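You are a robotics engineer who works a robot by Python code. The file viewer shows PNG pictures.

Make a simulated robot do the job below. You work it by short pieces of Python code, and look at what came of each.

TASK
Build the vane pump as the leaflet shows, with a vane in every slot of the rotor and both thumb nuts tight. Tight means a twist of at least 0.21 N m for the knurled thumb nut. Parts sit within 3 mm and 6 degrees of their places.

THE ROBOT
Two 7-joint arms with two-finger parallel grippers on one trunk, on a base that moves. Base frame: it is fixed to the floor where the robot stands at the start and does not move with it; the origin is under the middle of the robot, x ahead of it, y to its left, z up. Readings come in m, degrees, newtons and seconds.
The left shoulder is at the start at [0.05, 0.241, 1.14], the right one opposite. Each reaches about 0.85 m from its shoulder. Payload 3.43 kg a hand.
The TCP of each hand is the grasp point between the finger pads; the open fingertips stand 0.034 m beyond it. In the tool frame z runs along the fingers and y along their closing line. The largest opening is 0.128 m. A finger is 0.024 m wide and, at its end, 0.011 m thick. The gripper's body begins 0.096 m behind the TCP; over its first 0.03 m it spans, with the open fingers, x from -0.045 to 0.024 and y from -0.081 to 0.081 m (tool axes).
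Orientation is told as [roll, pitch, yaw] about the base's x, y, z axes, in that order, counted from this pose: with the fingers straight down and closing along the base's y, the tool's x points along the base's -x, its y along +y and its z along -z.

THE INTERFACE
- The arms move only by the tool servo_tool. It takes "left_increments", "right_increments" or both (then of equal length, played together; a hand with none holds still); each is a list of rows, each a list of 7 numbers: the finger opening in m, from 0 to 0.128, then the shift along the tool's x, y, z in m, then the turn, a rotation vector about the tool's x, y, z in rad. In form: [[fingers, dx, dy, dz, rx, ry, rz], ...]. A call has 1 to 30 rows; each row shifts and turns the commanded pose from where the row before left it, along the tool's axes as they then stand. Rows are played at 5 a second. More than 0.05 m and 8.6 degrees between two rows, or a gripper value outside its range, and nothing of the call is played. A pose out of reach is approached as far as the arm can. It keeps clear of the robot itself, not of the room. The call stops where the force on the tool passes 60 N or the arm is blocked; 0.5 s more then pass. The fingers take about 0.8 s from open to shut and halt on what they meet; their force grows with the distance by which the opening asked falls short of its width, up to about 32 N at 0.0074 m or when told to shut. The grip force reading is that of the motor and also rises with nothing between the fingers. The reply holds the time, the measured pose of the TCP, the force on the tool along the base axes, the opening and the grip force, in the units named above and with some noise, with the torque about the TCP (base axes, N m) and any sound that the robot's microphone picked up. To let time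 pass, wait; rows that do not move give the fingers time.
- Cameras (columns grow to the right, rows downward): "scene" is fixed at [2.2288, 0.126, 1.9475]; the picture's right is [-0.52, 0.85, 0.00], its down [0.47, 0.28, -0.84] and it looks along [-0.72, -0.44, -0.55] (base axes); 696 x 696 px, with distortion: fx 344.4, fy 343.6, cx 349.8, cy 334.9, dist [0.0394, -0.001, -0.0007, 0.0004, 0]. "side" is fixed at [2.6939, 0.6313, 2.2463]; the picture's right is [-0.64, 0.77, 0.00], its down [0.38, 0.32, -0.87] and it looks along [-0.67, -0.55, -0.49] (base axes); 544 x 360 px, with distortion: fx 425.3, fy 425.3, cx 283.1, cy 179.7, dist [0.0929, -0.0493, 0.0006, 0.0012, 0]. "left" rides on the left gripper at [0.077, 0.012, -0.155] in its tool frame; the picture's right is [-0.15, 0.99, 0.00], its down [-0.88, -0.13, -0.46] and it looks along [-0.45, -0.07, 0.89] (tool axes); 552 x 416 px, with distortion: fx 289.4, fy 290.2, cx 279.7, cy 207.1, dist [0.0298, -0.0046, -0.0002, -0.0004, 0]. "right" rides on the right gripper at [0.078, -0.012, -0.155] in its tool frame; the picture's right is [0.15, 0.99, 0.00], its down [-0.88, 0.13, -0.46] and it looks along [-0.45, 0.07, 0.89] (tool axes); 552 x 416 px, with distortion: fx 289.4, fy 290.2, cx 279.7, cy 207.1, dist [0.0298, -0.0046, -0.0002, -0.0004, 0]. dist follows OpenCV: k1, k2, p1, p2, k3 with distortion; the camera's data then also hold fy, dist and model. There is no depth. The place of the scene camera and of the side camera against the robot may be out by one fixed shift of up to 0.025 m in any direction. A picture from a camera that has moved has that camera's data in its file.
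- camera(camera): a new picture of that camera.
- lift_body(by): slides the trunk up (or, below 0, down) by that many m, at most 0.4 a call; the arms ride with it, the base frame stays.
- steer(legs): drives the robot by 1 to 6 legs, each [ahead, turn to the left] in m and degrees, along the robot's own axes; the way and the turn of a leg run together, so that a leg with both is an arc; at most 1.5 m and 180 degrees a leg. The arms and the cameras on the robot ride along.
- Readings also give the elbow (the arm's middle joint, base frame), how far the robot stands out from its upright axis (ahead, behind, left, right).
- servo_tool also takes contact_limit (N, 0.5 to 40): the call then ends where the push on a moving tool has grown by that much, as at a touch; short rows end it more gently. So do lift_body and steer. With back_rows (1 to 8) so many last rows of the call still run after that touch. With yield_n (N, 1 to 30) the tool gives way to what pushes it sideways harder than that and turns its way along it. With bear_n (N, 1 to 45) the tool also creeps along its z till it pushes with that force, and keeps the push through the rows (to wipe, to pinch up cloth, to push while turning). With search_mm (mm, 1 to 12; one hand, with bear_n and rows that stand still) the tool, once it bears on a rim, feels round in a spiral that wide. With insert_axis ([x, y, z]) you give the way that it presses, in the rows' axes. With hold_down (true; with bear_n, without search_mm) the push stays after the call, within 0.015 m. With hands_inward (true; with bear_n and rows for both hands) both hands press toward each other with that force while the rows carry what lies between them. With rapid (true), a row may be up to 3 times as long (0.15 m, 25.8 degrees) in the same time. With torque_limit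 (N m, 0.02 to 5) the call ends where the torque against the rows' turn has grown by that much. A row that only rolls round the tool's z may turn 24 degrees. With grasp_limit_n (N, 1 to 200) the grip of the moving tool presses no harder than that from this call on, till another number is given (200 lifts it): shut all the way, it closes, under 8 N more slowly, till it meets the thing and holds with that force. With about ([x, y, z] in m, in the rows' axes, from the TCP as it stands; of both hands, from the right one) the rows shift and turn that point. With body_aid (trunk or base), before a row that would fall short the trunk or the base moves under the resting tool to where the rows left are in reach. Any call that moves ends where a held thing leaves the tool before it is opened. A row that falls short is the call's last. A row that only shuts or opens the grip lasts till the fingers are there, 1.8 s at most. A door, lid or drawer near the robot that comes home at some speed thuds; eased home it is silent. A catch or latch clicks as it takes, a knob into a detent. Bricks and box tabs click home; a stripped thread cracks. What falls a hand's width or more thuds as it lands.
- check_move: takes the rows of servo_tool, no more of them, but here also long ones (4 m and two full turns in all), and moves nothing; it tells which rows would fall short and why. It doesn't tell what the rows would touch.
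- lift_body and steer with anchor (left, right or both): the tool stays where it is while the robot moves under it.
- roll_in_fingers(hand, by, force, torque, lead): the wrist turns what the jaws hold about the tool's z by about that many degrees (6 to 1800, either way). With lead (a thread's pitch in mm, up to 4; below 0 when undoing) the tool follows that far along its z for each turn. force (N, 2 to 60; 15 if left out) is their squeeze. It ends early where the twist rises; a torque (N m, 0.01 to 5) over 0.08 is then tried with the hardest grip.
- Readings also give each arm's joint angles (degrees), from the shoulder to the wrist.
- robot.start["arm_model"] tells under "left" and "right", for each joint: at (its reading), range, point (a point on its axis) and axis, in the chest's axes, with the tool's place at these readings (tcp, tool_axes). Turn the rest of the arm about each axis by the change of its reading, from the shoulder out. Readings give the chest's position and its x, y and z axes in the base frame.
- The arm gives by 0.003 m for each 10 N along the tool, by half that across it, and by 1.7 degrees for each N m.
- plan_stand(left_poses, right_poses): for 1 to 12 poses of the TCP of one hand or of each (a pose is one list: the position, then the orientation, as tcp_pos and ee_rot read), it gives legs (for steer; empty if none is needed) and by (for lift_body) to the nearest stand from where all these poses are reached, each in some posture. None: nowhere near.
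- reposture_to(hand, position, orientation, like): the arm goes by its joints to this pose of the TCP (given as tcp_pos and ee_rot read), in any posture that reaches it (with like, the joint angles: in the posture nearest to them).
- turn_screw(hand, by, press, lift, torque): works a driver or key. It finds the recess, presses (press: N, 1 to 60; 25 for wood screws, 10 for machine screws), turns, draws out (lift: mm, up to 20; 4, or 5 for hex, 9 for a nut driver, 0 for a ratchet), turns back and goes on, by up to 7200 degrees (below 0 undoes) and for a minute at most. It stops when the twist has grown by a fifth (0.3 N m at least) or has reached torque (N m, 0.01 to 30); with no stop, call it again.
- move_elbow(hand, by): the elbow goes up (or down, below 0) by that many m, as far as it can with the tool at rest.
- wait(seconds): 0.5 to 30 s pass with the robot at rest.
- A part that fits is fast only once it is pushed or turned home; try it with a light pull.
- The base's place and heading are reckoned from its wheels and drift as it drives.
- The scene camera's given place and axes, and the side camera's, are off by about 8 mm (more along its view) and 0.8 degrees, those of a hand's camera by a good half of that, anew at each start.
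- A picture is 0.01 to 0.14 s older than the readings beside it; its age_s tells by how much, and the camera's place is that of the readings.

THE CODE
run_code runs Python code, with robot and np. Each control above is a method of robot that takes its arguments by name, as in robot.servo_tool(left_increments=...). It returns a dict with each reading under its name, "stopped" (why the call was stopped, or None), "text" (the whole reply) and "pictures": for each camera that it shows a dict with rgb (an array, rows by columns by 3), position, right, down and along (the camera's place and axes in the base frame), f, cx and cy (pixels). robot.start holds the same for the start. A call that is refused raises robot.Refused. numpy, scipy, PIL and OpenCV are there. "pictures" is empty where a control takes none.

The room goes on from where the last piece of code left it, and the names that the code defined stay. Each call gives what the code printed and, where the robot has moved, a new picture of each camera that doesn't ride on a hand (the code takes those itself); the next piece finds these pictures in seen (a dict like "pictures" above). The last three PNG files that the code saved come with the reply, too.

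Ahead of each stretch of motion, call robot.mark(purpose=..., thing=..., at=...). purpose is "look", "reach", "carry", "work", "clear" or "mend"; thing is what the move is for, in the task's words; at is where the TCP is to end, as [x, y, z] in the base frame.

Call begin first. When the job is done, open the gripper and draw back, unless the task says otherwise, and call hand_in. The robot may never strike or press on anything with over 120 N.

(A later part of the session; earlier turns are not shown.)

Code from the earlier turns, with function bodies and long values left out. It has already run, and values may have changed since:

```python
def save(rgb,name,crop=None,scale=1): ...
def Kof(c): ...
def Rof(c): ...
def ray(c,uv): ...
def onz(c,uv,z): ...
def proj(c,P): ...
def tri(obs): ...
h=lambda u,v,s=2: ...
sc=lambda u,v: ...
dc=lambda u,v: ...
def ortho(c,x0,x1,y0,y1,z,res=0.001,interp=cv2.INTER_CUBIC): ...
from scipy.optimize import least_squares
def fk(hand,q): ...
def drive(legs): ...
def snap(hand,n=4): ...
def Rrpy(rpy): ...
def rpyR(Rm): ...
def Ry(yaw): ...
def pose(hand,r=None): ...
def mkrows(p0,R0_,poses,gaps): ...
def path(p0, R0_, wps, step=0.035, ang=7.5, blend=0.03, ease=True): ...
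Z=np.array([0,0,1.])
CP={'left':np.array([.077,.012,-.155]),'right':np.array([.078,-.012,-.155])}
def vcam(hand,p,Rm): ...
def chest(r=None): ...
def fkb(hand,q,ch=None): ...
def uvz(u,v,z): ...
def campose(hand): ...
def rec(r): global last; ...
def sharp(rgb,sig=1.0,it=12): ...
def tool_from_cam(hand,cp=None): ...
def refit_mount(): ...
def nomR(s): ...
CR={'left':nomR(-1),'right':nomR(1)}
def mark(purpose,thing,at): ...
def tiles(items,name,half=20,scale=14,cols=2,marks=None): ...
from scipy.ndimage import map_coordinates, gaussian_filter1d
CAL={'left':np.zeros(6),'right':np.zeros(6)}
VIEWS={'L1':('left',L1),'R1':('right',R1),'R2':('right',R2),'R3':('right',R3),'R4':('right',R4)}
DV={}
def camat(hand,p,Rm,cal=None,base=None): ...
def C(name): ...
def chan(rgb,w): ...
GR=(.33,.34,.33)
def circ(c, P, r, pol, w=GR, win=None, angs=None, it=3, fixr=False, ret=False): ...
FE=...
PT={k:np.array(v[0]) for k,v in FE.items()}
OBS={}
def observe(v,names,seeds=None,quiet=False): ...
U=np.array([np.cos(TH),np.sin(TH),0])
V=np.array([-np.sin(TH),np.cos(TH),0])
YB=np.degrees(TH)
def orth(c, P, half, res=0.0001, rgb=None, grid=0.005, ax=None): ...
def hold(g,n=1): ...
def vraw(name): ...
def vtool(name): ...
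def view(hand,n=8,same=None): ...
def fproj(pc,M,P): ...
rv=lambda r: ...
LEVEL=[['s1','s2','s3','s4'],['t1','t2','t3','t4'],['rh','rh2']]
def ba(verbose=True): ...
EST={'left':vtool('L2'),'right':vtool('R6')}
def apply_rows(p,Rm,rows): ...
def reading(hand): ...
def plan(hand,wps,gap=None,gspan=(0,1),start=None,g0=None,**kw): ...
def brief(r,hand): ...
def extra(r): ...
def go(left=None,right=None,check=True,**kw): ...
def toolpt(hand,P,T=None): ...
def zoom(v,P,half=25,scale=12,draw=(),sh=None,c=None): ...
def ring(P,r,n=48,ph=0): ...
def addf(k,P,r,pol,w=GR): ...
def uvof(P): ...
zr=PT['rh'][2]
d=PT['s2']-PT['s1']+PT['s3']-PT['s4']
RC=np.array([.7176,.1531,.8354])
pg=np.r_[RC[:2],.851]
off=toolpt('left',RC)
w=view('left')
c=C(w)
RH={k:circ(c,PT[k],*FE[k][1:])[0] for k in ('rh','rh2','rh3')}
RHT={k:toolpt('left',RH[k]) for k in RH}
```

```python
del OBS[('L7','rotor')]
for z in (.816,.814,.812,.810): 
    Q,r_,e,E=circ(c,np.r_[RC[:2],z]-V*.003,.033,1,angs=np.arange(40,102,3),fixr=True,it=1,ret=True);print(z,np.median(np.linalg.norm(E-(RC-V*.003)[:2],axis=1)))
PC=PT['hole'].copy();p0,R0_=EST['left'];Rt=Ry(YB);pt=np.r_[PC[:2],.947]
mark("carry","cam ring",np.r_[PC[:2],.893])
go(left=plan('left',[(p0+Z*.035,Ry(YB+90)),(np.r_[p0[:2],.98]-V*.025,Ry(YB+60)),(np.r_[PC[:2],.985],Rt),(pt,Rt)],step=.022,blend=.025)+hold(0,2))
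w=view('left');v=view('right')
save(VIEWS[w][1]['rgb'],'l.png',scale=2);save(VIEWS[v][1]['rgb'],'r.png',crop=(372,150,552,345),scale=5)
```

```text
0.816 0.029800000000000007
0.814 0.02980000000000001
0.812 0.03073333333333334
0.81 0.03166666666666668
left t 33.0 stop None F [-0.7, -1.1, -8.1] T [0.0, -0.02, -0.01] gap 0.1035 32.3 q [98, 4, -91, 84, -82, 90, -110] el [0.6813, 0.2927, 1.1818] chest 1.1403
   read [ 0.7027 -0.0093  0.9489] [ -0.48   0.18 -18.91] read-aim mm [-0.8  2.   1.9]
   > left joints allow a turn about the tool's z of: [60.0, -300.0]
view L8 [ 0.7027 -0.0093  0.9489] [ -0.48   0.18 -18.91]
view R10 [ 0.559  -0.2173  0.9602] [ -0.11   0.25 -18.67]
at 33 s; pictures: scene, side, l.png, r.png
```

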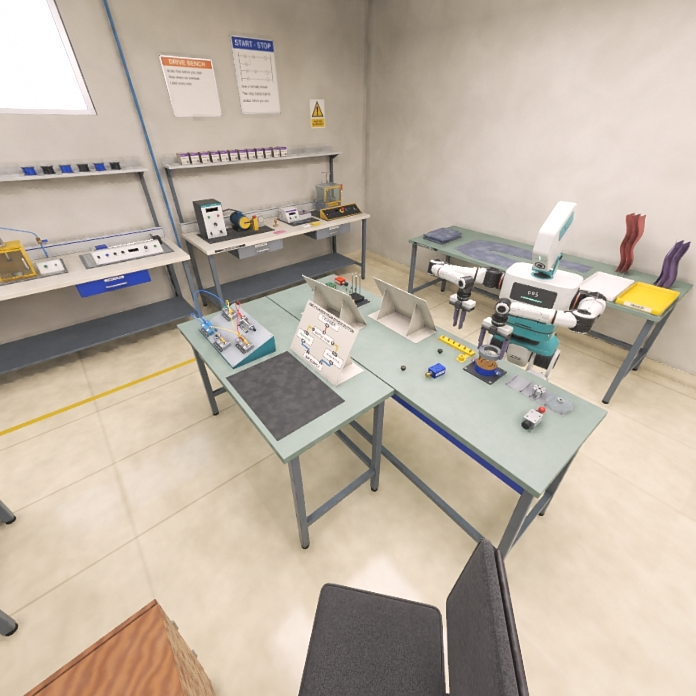

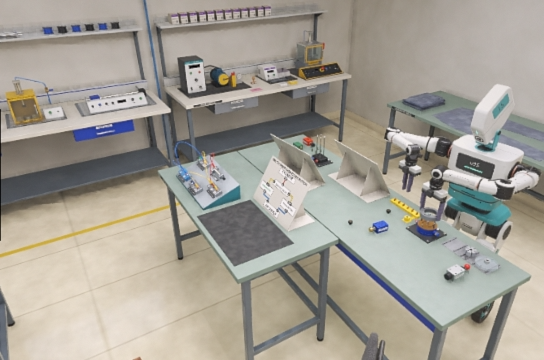

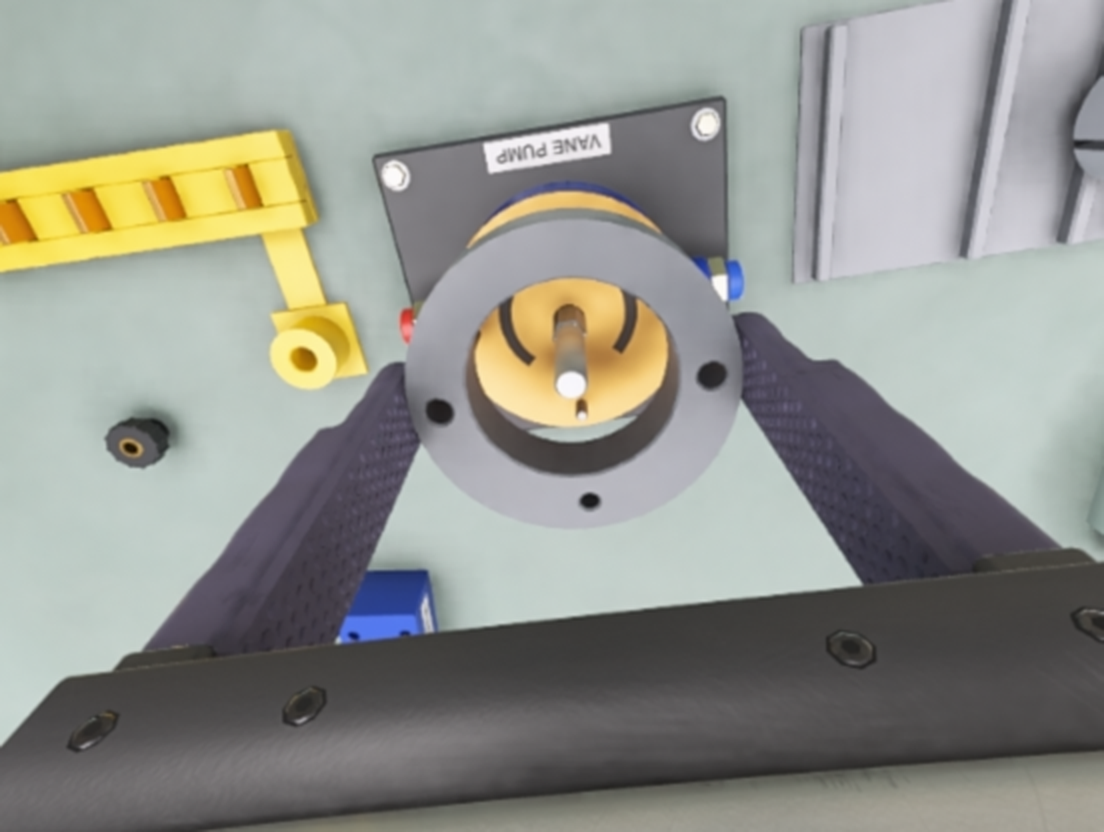

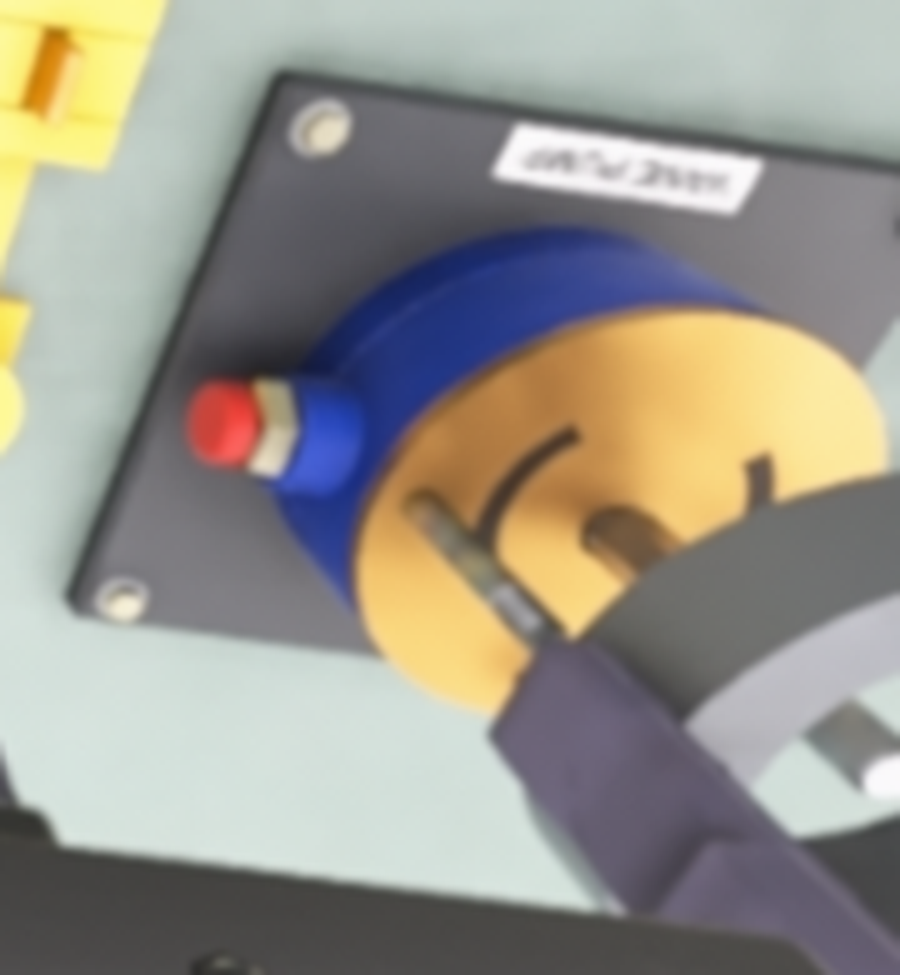

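```python
addf('holder',[.6694,-.1424,.829],.0062,-1,(0,1,0))
observe('L8',['s1','s2','nut1','dowel','holder']);observe('R5',['dowel']);observe('L2',['dowel']);observe('R7',['holder']);observe('R9',['holder']);observe('R8',['holder'])
ba(['L8','R9']);EST['left']=vtool('L8');c=C('L8');p,Rm=EST['left'];print(p,rpyR(Rm))
Hh={}
for k in RHT:
    P=p+Rm@RHT[k];Hh[k]=circ(c,P,*FE[k][1:])[0];print(k,((Hh[k]-P)*1e3).round(2))
mid=(Hh['rh2']+Hh['rh3'])/2
for dz in (.024,.026,.028,.03):
    Q,r_,e,E=circ(c,mid-U*.003-Z*dz,.033,1,angs=np.arange(-60,30,3),fixr=True,it=1,ret=True);print(dz,np.median(np.linalg.norm(E-(mid-U*.003)[:2],axis=1)))
print('R',uvof(Hh['rh2']-PT['studR']),'L',uvof(Hh['rh3']-PT['studL']),'D',uvof(Hh['rh']-PT['dowel']),'mid',uvof(mid-PT['hole']))
print('shaft top',uvof(circ(c,np.r_[PC[:2],.9225],.0046,1,(0,0,1))[0]-PT['hole']))
print('ring normal',uvof(Rm@vtool('L7')[1].T@Z))
```

```text
L8 s1 r 6.33 e 0.01 d [-0.37  0.09]
L8 s2 r 6.32 e 0.01 d [-0.04  0.53]
L8 nut1 r 6.01 e 0.15 d [-0.35 -0.61]
L8 dowel r 1.79 e 0.09 d [-0.15  0.58]
L8 holder r 6.35 e 0.03 d [-1.11  1.84]
R5 dowel r 1.87 e 0.10 d [0.06 0.68]
L2 dowel r 1.85 e 0.14 d [-0.28 -0.09]
R7 holder r 6.00 e 0.07 d [-0.67  2.03]
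R9 holder r 5.95 e 0.03 d [-2.32 -0.86]
R8 holder r 6.06 e 0.10 d [-0.67  2.38]
L [-0.8 -4.7  6.2 -0.5  0.6  2.1] [0.4 0.3 0.8 1.3 1.3 1.1]
R [ 1.5 -0.7  1.6  4.   4.6 -4.6] [0.4 0.3 0.8 1.2 1.4 1.1] [0.0116 0.0011 0.0339] cost 43.7
L8 [ 0.2 -0.3 -0.5  0.4 -0.2  0.6] rms 0.07 
R9 [-0.3 -0.2 -0.3 -0.3  0.1 -0.1] rms 0.04 
{'dowel': [0.742, -0.0245, 0.8661], 'holder': [0.669, -0.1425, 0.8258], 'hole': [0.7034, -0.0113, 0.8542], 'nut1': [0.6679, -0.2607, 0.8222], 'rh': [0.7308, 0.1917, 0.8358], 'rh2': [0.7581, 0.1391, 0.8359], 'rh3': [0.6769, 0.1669, 0.8359], 'rotor': [0.7475, 0.2406, 0.8363], 's1': [0.6191, -0.0565, 0.8114], 's2': [0.6645, 0.0761, 0.8114], 's3': [0.7876, 0.0339, 0.8114], 's4': [0.7422, -0.0988, 0.8114], 'shaft': [0.6692, -0.1422, 0.9037], 'studL': [0.7173, 0.0297, 0.8993], 'studR': [0.6892, -0.0519, 0.8997], 't1': [0.8395, -0.1935, 0.84], 't2': [0.8256, -0.2222, 0.8401], 't3': [0.8758, -0.2111, 0.84], 't4': [0.8621, -0.2399, 0.8401]}
[ 0.7029 -0.0097  0.9484] [ -0.4565   0.1814 -18.875 ]
rh [-0.05  0.18  0.  ]
rh2 [ 0.04 -0.01  0.  ]
rh3 [0.05 0.05 0.  ]
0.024 0.03366666666666665
0.026 0.034733333333333324
0.028 0.0358
0.03 0.03653333333333334
R [-0.001   0.0015  0.0337] L [-0.0011  0.0007  0.0339] D [-0.0012  0.0012  0.0669] mid [-0.0013  0.0012  0.0792]
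shaft top [0.0004 0.0004 0.0683]
ring normal [0.0058 0.0017 1.    ]
at 33 s; pictures: none, as the robot has not moved
```

```python
def locate(v,names,quiet=True):
    observe(v,names,quiet=quiet);hand=VIEWS[v][0];p,Rm=vraw(v);k=CAL[hand];cp,cr=CP[hand]+k[:3],rv(k[3:])@CR[hand]
    names=[n for n in names if (v,n) in OBS];P=np.array([PT[n] for n in names]);O=np.array([OBS[(v,n)] for n in names])
    def res(d):
        R_=rv(d[3:])@Rm;return np.r_[(fproj(p+d[:3]+R_@cp,R_@cr,P)-O).ravel()/.15,d[:3]/.0006,d[3:]/.0012]
    s=least_squares(res,np.zeros(6),loss='soft_l1',f_scale=1.5,x_scale=.001);DV[v]=s.x;e=(s.fun[:-6]*.15).reshape(-1,2)
    bad=[n for n,q in zip(names,e) if abs(q).max()>.7]
    for n in bad: del OBS[(v,n)]
    if bad: print('dropped',bad);return locate(v,[n for n in names if n not in bad])
    T=vtool(v);print('  located',v,T[0],rpyR(T[1]).round(2),'vs est mm',((T[0]-EST[hand][0])*1e3).round(1),'rms %.2f'%e.std());EST[hand]=T;return T
RM=toolpt('left',mid);RN=vtool('L7')[1].T@Z
p0,R0_=EST['left'];d=U*.0014-V*.0011;Rt=rv(-V*.004)@R0_
go(left=plan('left',[(p0+d-Z*.006,Rt),(p0+d-Z*.013,Rt)],step=.004,blend=.001,ease=False)+hold(0),contact_limit=5)
w=view('left');p,Rm=locate(w,['s1','s2','nut1','holder'])
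print(uvof(p+Rm@(RM-RN*.023)-PT['hole']),uvof(Rm@RN))
```

```text
left t 34.3 stop None F [0.0, 0.4, -8.5] T [0.0, -0.02, 0.03] gap 0.1035 31.7 q [97, 3, -92, 84, -83, 89, -110] el [0.6811, 0.2878, 1.177] chest 1.1403
   read [ 0.7041 -0.0108  0.9345] [ -0.09   0.08 -18.76] read-aim mm [ 0.3  0.4 -0.9]
   > left joints allow a turn about the tool's z of: [60.0, -300.0]
view L9 [ 0.7041 -0.0108  0.9345] [ -0.09   0.08 -18.76]
  located L9 [ 0.7042 -0.0112  0.9352] [ -0.19   0.04 -18.84] vs est mm [ 0.4 -0.1 -0.2] rms 0.07
[0.0004 0.0003 0.0429] [ 0.0033 -0.0028  1.    ]
at 34 s; pictures: scene, side
```

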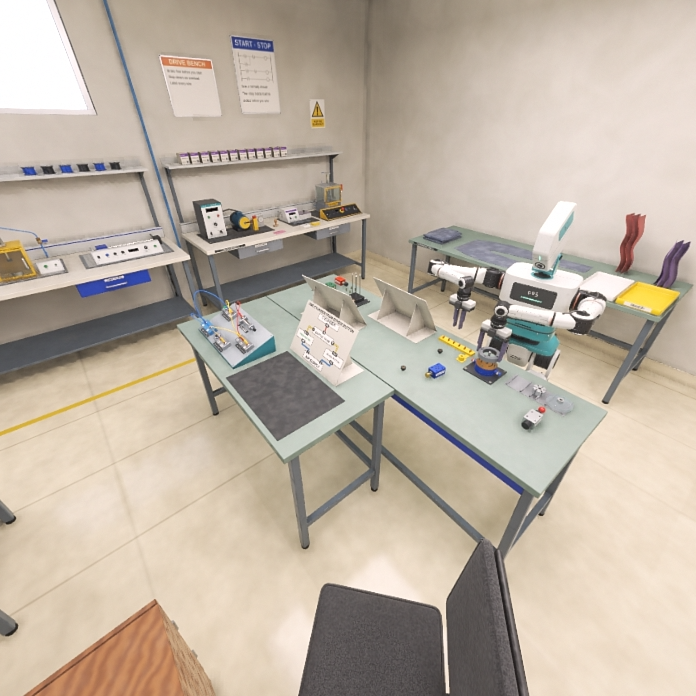

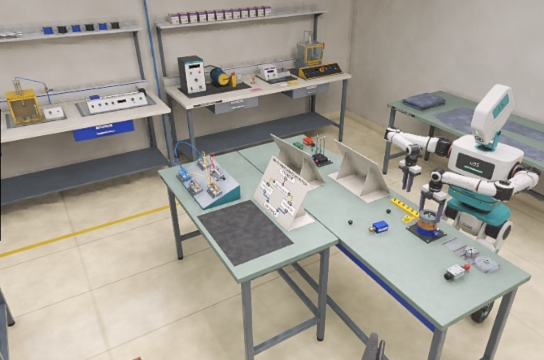

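```python
p0,R0_=EST['left'];d=-U*.0003-V*.0001
go(left=plan('left',[(p0+d-Z*.003,R0_),(p0+d-Z*.049,R0_)],step=.004,blend=.001,ease=False),contact_limit=12)
w=view('left');p,Rm=locate(w,['s1','s2','nut1','holder'])
print(uvof(p+Rm@(RM-RN*.023)-PT['hole']),uvof(Rm@RN));v=view('right')
save(VIEWS[w][1]['rgb'],'l.png',scale=2);save(VIEWS[v][1]['rgb'],'r.png',crop=(372,150,552,345),scale=5)
```

```text
left t 37.6 stop stopped in row 13 (left hand): the force on the tool changed by as much as was asked; the commanded pose now lies on the row's line, as far along as the tool got F [-0.6, 0.5, -7.9] T [0.02, -0.02, 0.02] gap 0.1035 32.1 q [93, 3, -95, 85, -87, 85, -109] el [0.6857, 0.2854, 1.1546] chest 1.1403
   read [ 0.704  -0.0107  0.8932] [ -0.21  -0.04 -18.83] read-aim mm [0.1 0.5 7. ]
   > left joints allow a turn about the tool's z of: [60.0, -280.0]
   > stopped in row 13 (left hand): the force on the tool changed by as much as was asked; the commanded pose now lies on the row's line, as far along as the tool got
view L10 [ 0.704  -0.0107  0.8932] [ -0.21  -0.04 -18.83]
  located L10 [ 0.7038 -0.0114  0.893 ] [ -0.27  -0.07 -18.88] vs est mm [-0.2 -0.7 -0.2] rms 0.08
[ 0.0002 -0.0001  0.0007] [ 0.0013 -0.0015  1.    ]
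view R11 [ 0.5588 -0.2172  0.9603] [ -0.11   0.25 -18.67]
at 38 s; pictures: scene, side, l.png, r.png
```

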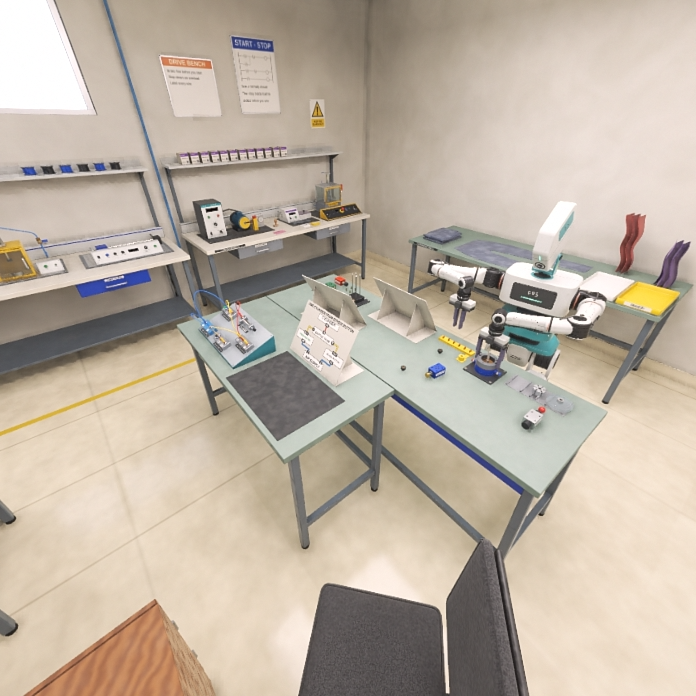

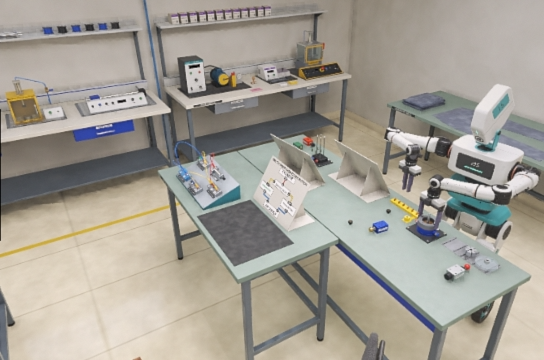

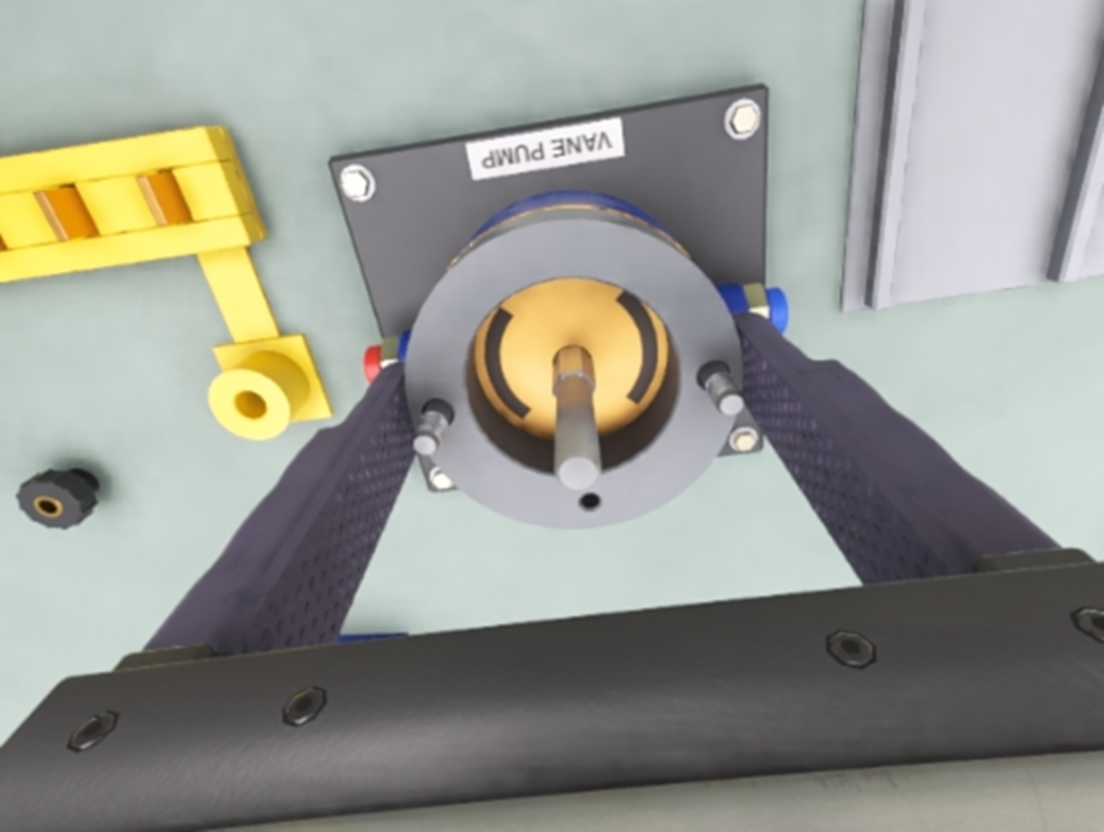

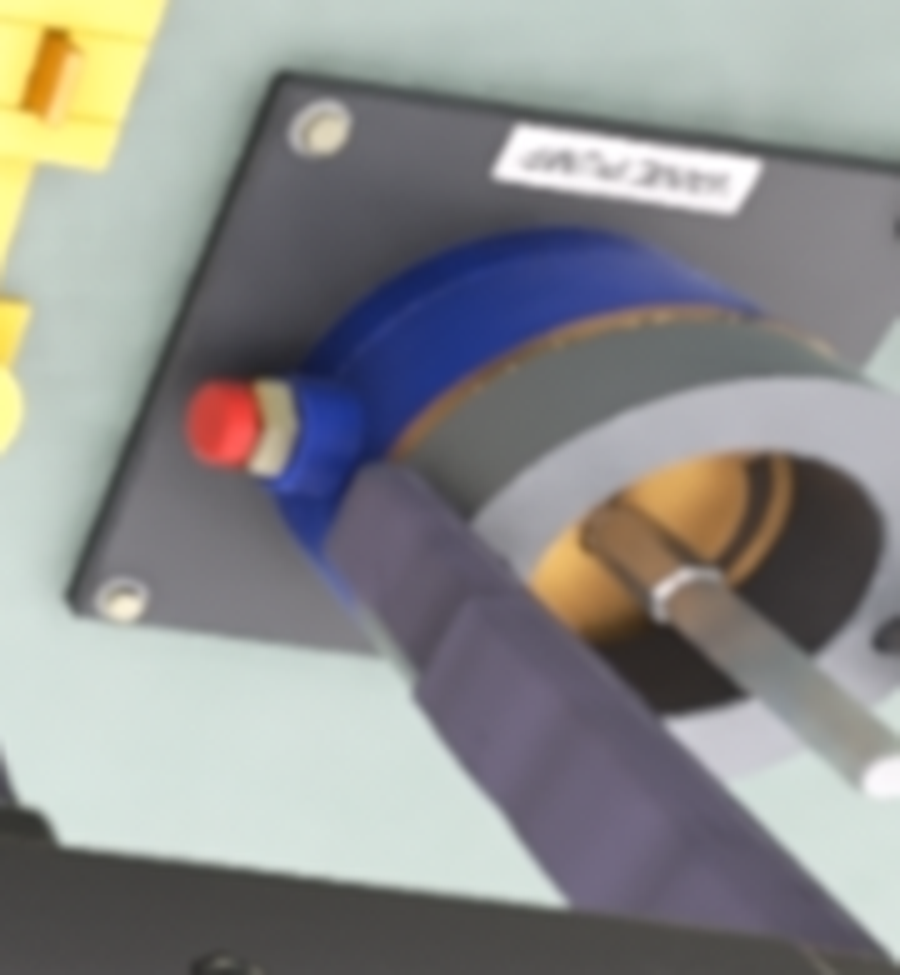

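```python
def slotang(c,P,r0=.014,r1=.025,w=GR):
    img=chan(c['rgb'],w);a=np.arange(0,360,.5);rs=np.linspace(r0,r1,12)
    Q=P+(np.cos(np.radians(a+YB))[:,None,None]*np.array([1,0,0])+np.sin(np.radians(a+YB))[:,None,None]*np.array([0,1,0]))*rs[None,:,None]
    uv=proj(c,Q.reshape(-1,3));I=map_coordinates(img,[uv[:,1],uv[:,0]],order=3).reshape(len(a),-1).mean(1)
    ph=np.degrees(np.angle(np.sum(-I*np.exp(6j*np.radians(a)))))/6;out=[]
    for k in range(6):
        d=(a-ph-60*k+180)%360-180;m=abs(d)<14;ww=np.clip(np.median(I[(abs(d)>12)&(abs(d)<22)])-I[m]-10,0,None);out.append(ph+(ww*d[m]).sum()/ww.sum())
    return ph,np.round(out,1)
RT=np.r_[circ(C('L5'),PT['rotor'],.027,1)[0]];print(RT,circ(C('L2'),PT['rotor'],.027,1))
for v in ('L5','L2','R1'): print(v,slotang(C(v),RT))
a=orth(C('L10'),np.r_[PC[:2],.874],.015,.00005,rgb=sharp(VIEWS['L10'][1]['rgb'],.6,10))
b=orth(C('R11'),np.r_[PC[:2],.874],.015,.00005,rgb=sharp(VIEWS['R11'][1]['rgb'],.9,15))
c_=orth(C('L5'),RT,.03,.0001);d_=orth(C('L2'),RT,.03,.0001)
save(np.vstack([np.hstack([a,b]),np.hstack([c_,d_])]),'a.png')
```

```text
[0.7473 0.2401 0.8363] (array([0.7476, 0.2405, 0.8363]), np.float64(0.02677980945784237), np.float64(0.12873651518972504))
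L5 (np.float64(-13.139663796406928), array([-12.5, -12.4, -13.5, -13.8, -13.6, -13. ]))
L2 (np.float64(-13.147610273385952), array([-11.8, -12.3, -13.8, -14.7, -14. , -12.5]))
R1 (np.float64(-13.225600193473616), array([-11.7, -11.8, -14.8, -15. , -14.1, -12.1]))
at 38 s; pictures: a.png
```

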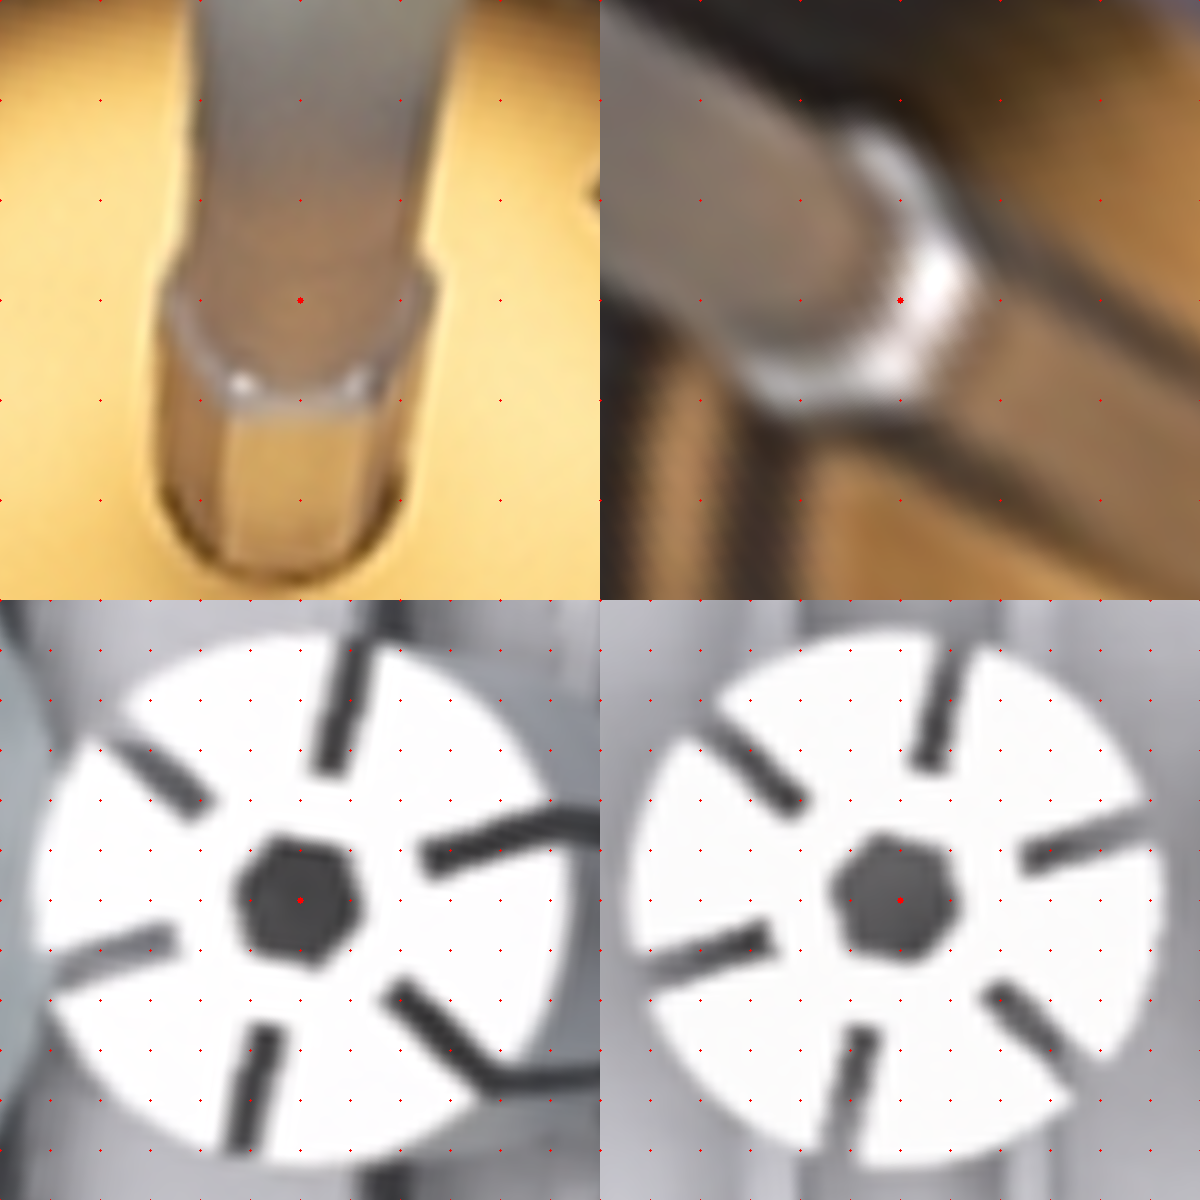

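```python
RT=np.array([.7474,.2403,.8360])
p0,R0_=EST['left']
mark("clear","cam ring",p0+Z*.075)
go(left=[[.122,0,0,.0005,0,0,0]]+hold(.122,2))
p0,R0_=EST['left'];Rr=Ry(YB+46.85)
mark("reach","rotor",np.r_[RT[:2],.863])
go(left=plan('left',[(p0+Z*.09,Ry(YB)),(np.r_[PC[:2],.98]+V*.10,Ry(YB+18)),(np.r_[RT[:2],.915],Rr),(np.r_[RT[:2],.888],Rr)],gap=.074,gspan=(.45,1),step=.028,blend=.02)+hold(.074))
w=view('left');v=view('right');save(VIEWS[w][1]['rgb'],'l.png',scale=2);save(VIEWS[v][1]['rgb'],'r.png',crop=(372,150,552,345),scale=5)
```

```text
left t 38.7 stop None F [-0.2, 0.2, -0.1] T [0.0, 0.03, 0.03] gap 0.1216 0.0 q [93, 3, -96, 84, -87, 85, -109] el [0.6822, 0.2873, 1.1507] chest 1.1403
   read [ 0.704  -0.0113  0.8923] [ -0.23  -0.06 -18.83] read-aim mm [ 0.2  0.1 -0.2]
   > left joints allow a turn about the tool's z of: [60.0, -280.0]
left t 42.1 stop None F [0.3, 0.1, 1.5] T [-0.01, 0.01, -0.01] gap 0.0743 0.1 q [93, 47, -97, 110, -90, 85, -81] el [0.6322, 0.5154, 1.1519] chest 1.1409
   read [0.7468 0.2413 0.8892] [ 0.06 -0.16 27.72] read-aim mm [-0.6  1.   1.2]
   > left joints allow a turn about the tool's z of: [90.0, -250.0]
view L11 [0.7468 0.2413 0.8892] [ 0.06 -0.16 27.72]
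view R12 [ 0.5586 -0.2172  0.9603] [ -0.11   0.24 -18.67]
at 42 s; pictures: scene, side, l.png, r.png
```

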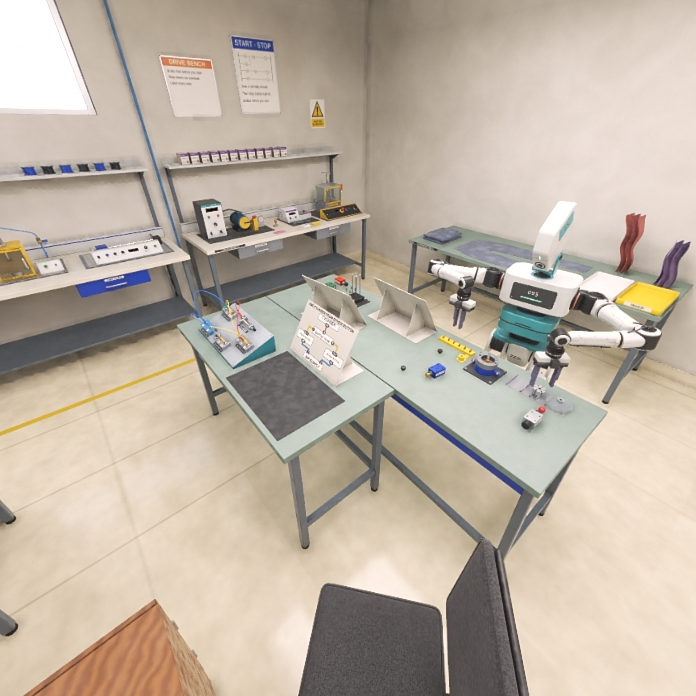

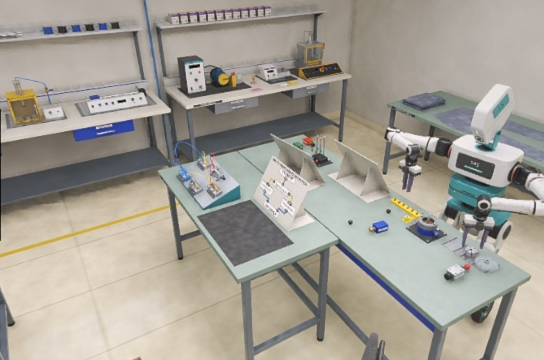

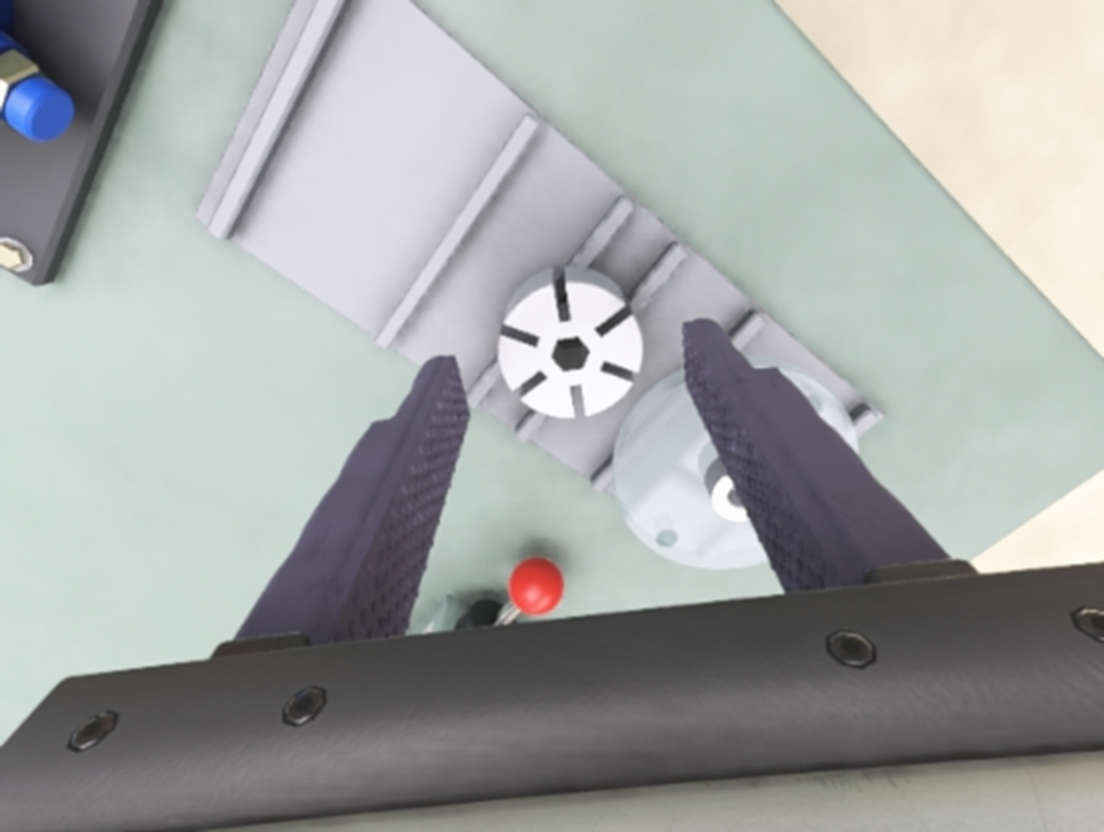

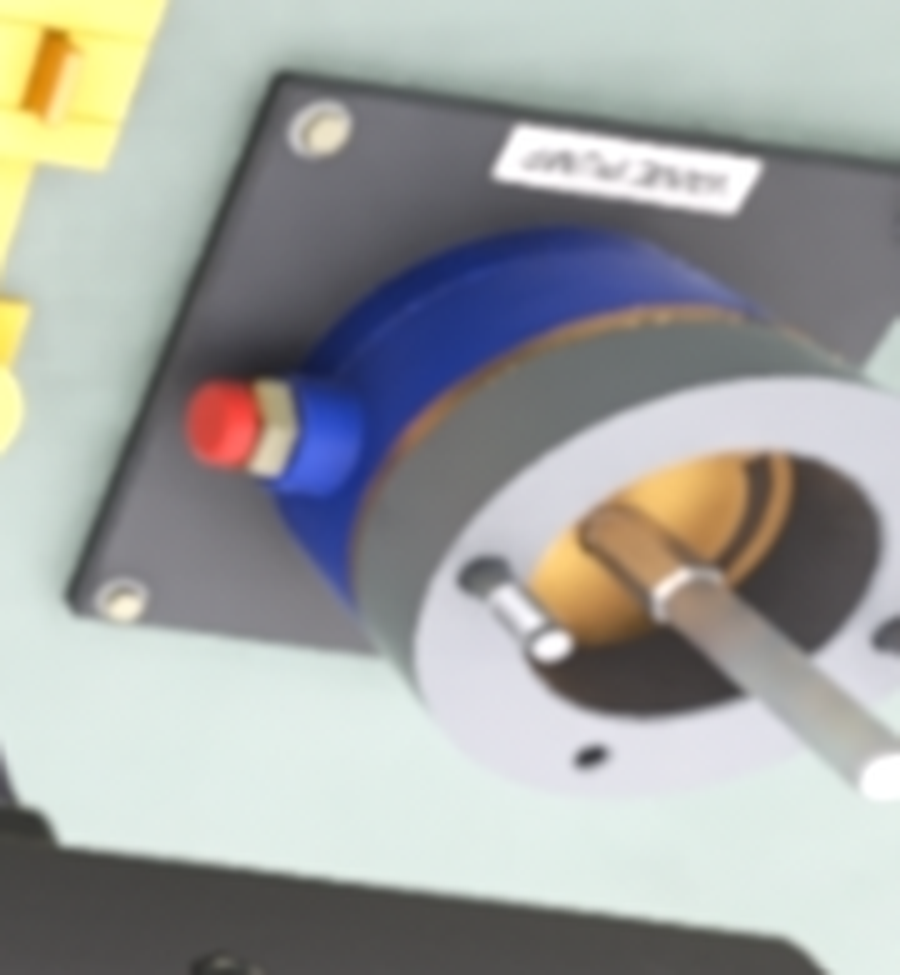

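```python
locate('L11',['rotor']);c=C('L11');Q=circ(c,RT,.027,1);print(Q,slotang(c,Q[0]))
pg=np.r_[Q[0][:2],.836-.0075+.034]
go(left=plan('left',[(pg,Rr)],step=.012)+hold(.074))
w=view('left');locate(w,['rotor']);Q=circ(C(w),RT,.027,1);off=toolpt('left',Q[0]);print(Q,off)
if np.abs(off[:2]).max()<.0012:
    go(left=hold(0));w=view('left');EST['left']=vtool(w);Q=circ(C(w),RT,.027,1);print(Q,toolpt('left',Q[0]),slotang(C(w),Q[0]));save(VIEWS[w][1]['rgb'],'l.png',scale=2)
```

```text
located L11 [0.7461 0.2404 0.8889] [ 0.06 -0.15 27.72] vs est mm [-1.3  0.1  0.9] rms 0.01
(array([0.7475, 0.2406, 0.836 ]), np.float64(0.026735540307012858), np.float64(0.11372248484488486)) (np.float64(-13.06418319053553), array([-13.1, -13.4, -13. , -12.9, -13.1, -13. ]))
left t 43.2 stop None F [-0.2, 0.2, -0.9] T [0.0, -0.03, 0.02] gap 0.0743 0.2 q [91, 47, -100, 109, -92, 82, -81] el [0.6334, 0.5123, 1.1411] chest 1.1394
   read [0.7499 0.24   0.863 ] [ 0.16 -0.11 28.22] read-aim mm [ 2.5 -0.6  0.5]
   > left joints allow a turn about the tool's z of: [90.0, -250.0]
view L12 [0.7499 0.24   0.863 ] [ 0.16 -0.11 28.22]
  located L12 [0.7497 0.2398 0.8628] [ 0.16 -0.11 28.23] vs est mm [ 2.2 -0.8  0.3] rms 0.00
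(array([0.7475, 0.2405, 0.836 ]), np.float64(0.0266690172613117), np.float64(0.127737200829885)) [0.0016 0.0016 0.0268]
at 43 s; pictures: scene, side
```

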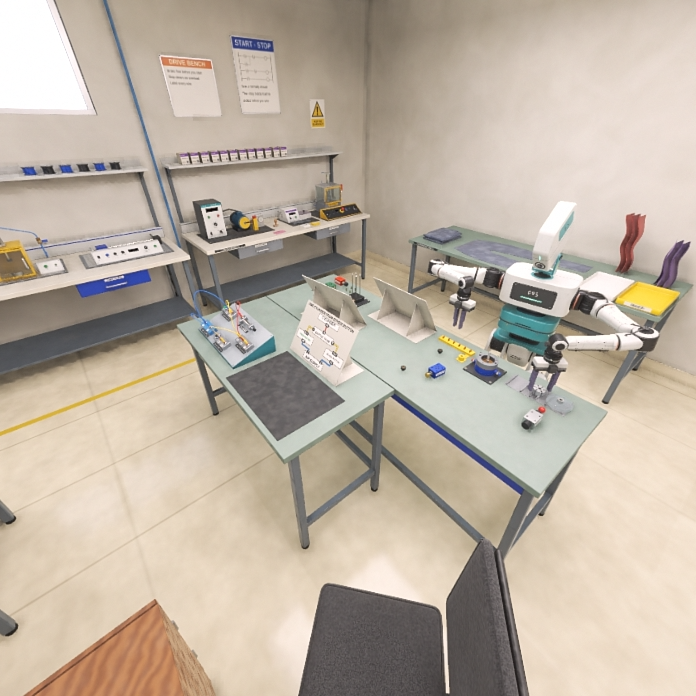

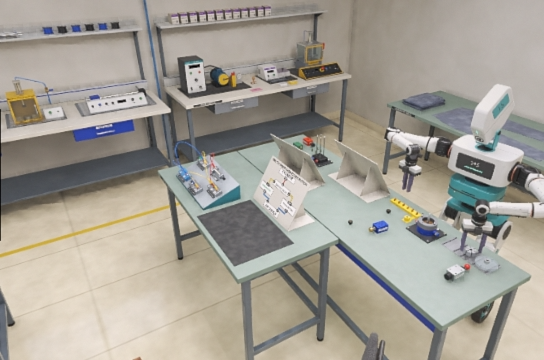

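```python
go(left=[[.066,0.0011,.0013,0,0,0,0],[0,0,0,0,0,0,0]]+hold(0,2))
w=view('left');locate(w,['rotor']);del OBS[(w,'rotor')];Q=circ(C(w),RT,.027,1);RTT=toolpt('left',Q[0]);print(Q,RTT,slotang(C(w),Q[0]));save(VIEWS[w][1]['rgb'],'l.png',scale=2)
```

```text
left t 44.5 stop None F [0.7, 0.1, 0.4] T [0.02, -0.01, 0.01] gap 0.0532 32.1 q [91, 47, -100, 109, -92, 82, -81] el [0.6308, 0.5155, 1.14] chest 1.1394
   read [0.7471 0.2415 0.8627] [ 0.12 -0.12 28.15] read-aim mm [-1.   1.1 -0.2]
   > left joints allow a turn about the tool's z of: [90.0, -250.0]
view L13 [0.7471 0.2415 0.8627] [ 0.12 -0.12 28.15]
  located L13 [0.7473 0.2405 0.8626] [ 0.12 -0.12 28.15] vs est mm [-0.8  0.  -0.2] rms 0.01
(array([0.7475, 0.2406, 0.836 ]), np.float64(0.026702048294551937), np.float64(0.007112481773909052)) [-0.0002 -0.0001  0.0266] (np.float64(-13.248959781197598), array([-13.1, -13.3, -13.2, -13.4, -13.3, -12.9]))
at 45 s; pictures: scene, side, l.png
```

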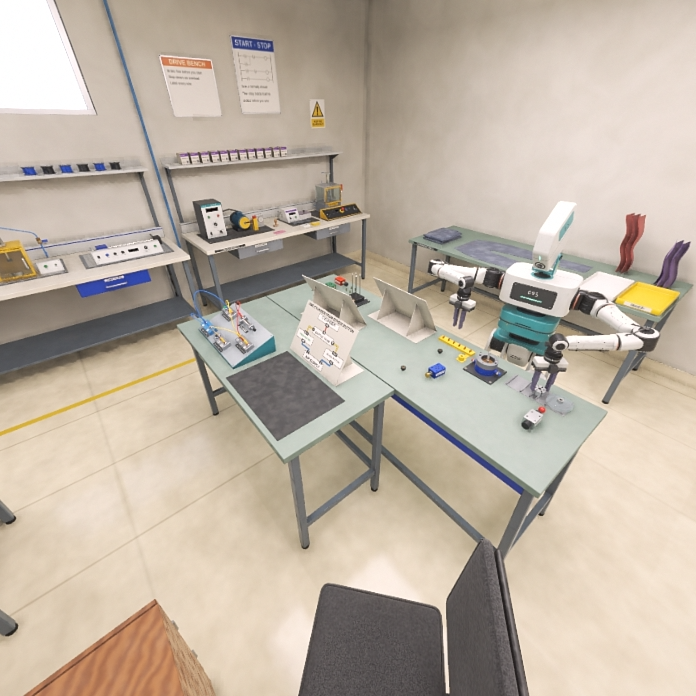

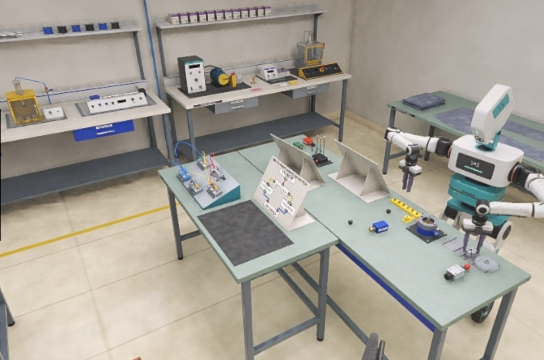

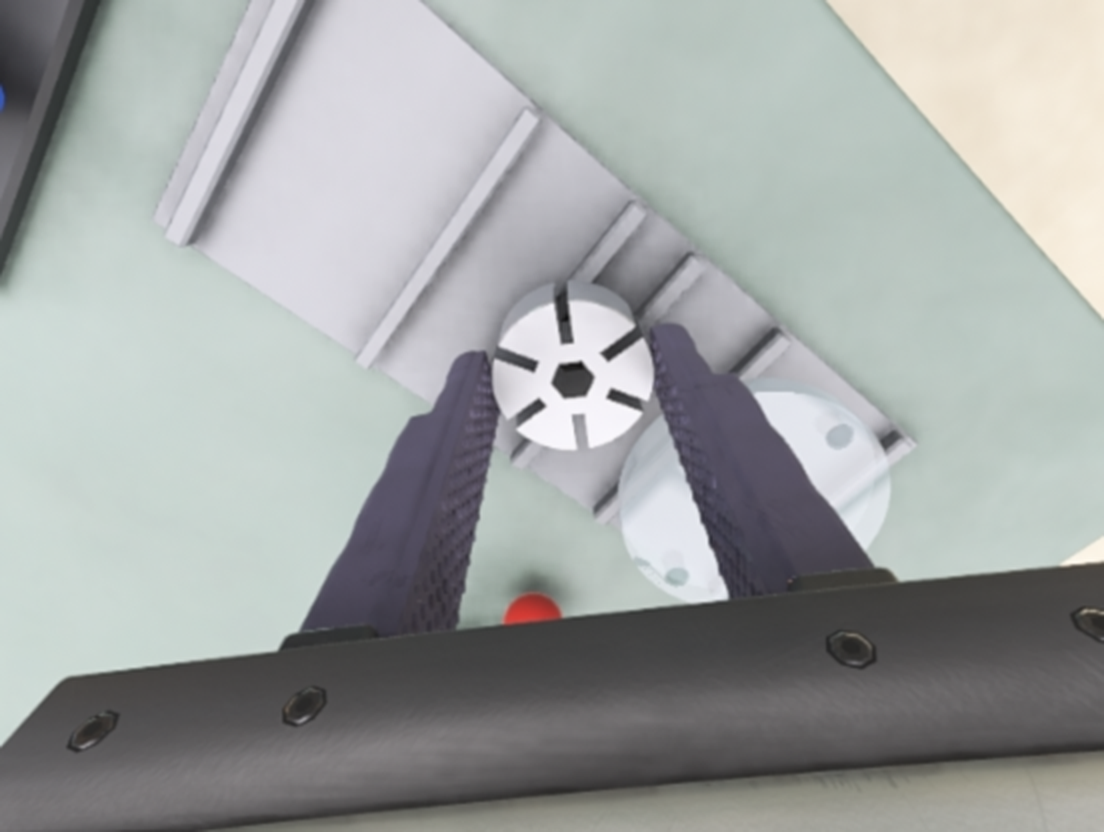

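```python
ST=[circ(C(k),np.r_[PC[:2],.9225],.0046,1,(0,0,1)) for k in ('L8','L9','L10')];print(ST)
print(tri([(C(k),proj(C(k),s[0])[0]) for k,s in zip(('L8','L9','L10'),ST)]+[(C('R12'),(372+884/5-.4,150+775/5-.4))]))
p0,R0_=EST['left'];RNr=R0_.T@Z;Rt=Ry(43.9);pt=np.r_[PC[:2],.980]
mark("carry","rotor",np.r_[PC[:2],.913])
go(left=plan('left',[(p0+Z*.04,R0_),(np.r_[PC[:2],.995]+V*.12,Ry(38)),(np.r_[PC[:2],1.0],Rt),(pt,Rt)],step=.022,blend=.025)+hold(0,2))
w=view('left');v=view('right')
save(VIEWS[w][1]['rgb'],'l.png',scale=2);save(VIEWS[v][1]['rgb'],'r.png',crop=(372,150,552,345),scale=5)
```

```text
[(array([ 0.7039, -0.011 ,  0.9225]), np.float64(0.00477124628101672), np.float64(0.011037236140320171)), (array([ 0.7038, -0.0112,  0.9225]), np.float64(0.004779999252584589), np.float64(0.004831890016545985)), (array([ 0.7043, -0.0113,  0.9225]), np.float64(0.004694444197115244), np.float64(0.11101116244641118))]
(array([ 0.7033, -0.0109,  0.9241]), [array([-0.2,  0.1]), array([0.1, 0.2]), array([-0. ,  0.1]), array([ 0.1, -0.3])])
left t 48.4 stop None F [0.1, 0.1, -3.3] T [0.05, -0.02, 0.02] gap 0.0532 32.2 q [102, 3, -91, 83, -78, 91, -48] el [0.6766, 0.2895, 1.2045] chest 1.141
   read [ 0.703  -0.0112  0.9811] [-0.07  0.17 43.56] read-aim mm [-0.4  0.1  1.1]
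   > left joints allow a turn about the tool's z of: [120.0, -240.0]
view L14 [ 0.703  -0.0112  0.9811] [-0.07  0.17 43.56]
view R13 [ 0.5587 -0.2172  0.9603] [ -0.11   0.24 -18.66]
at 48 s; pictures: scene, side, l.png, r.png
```

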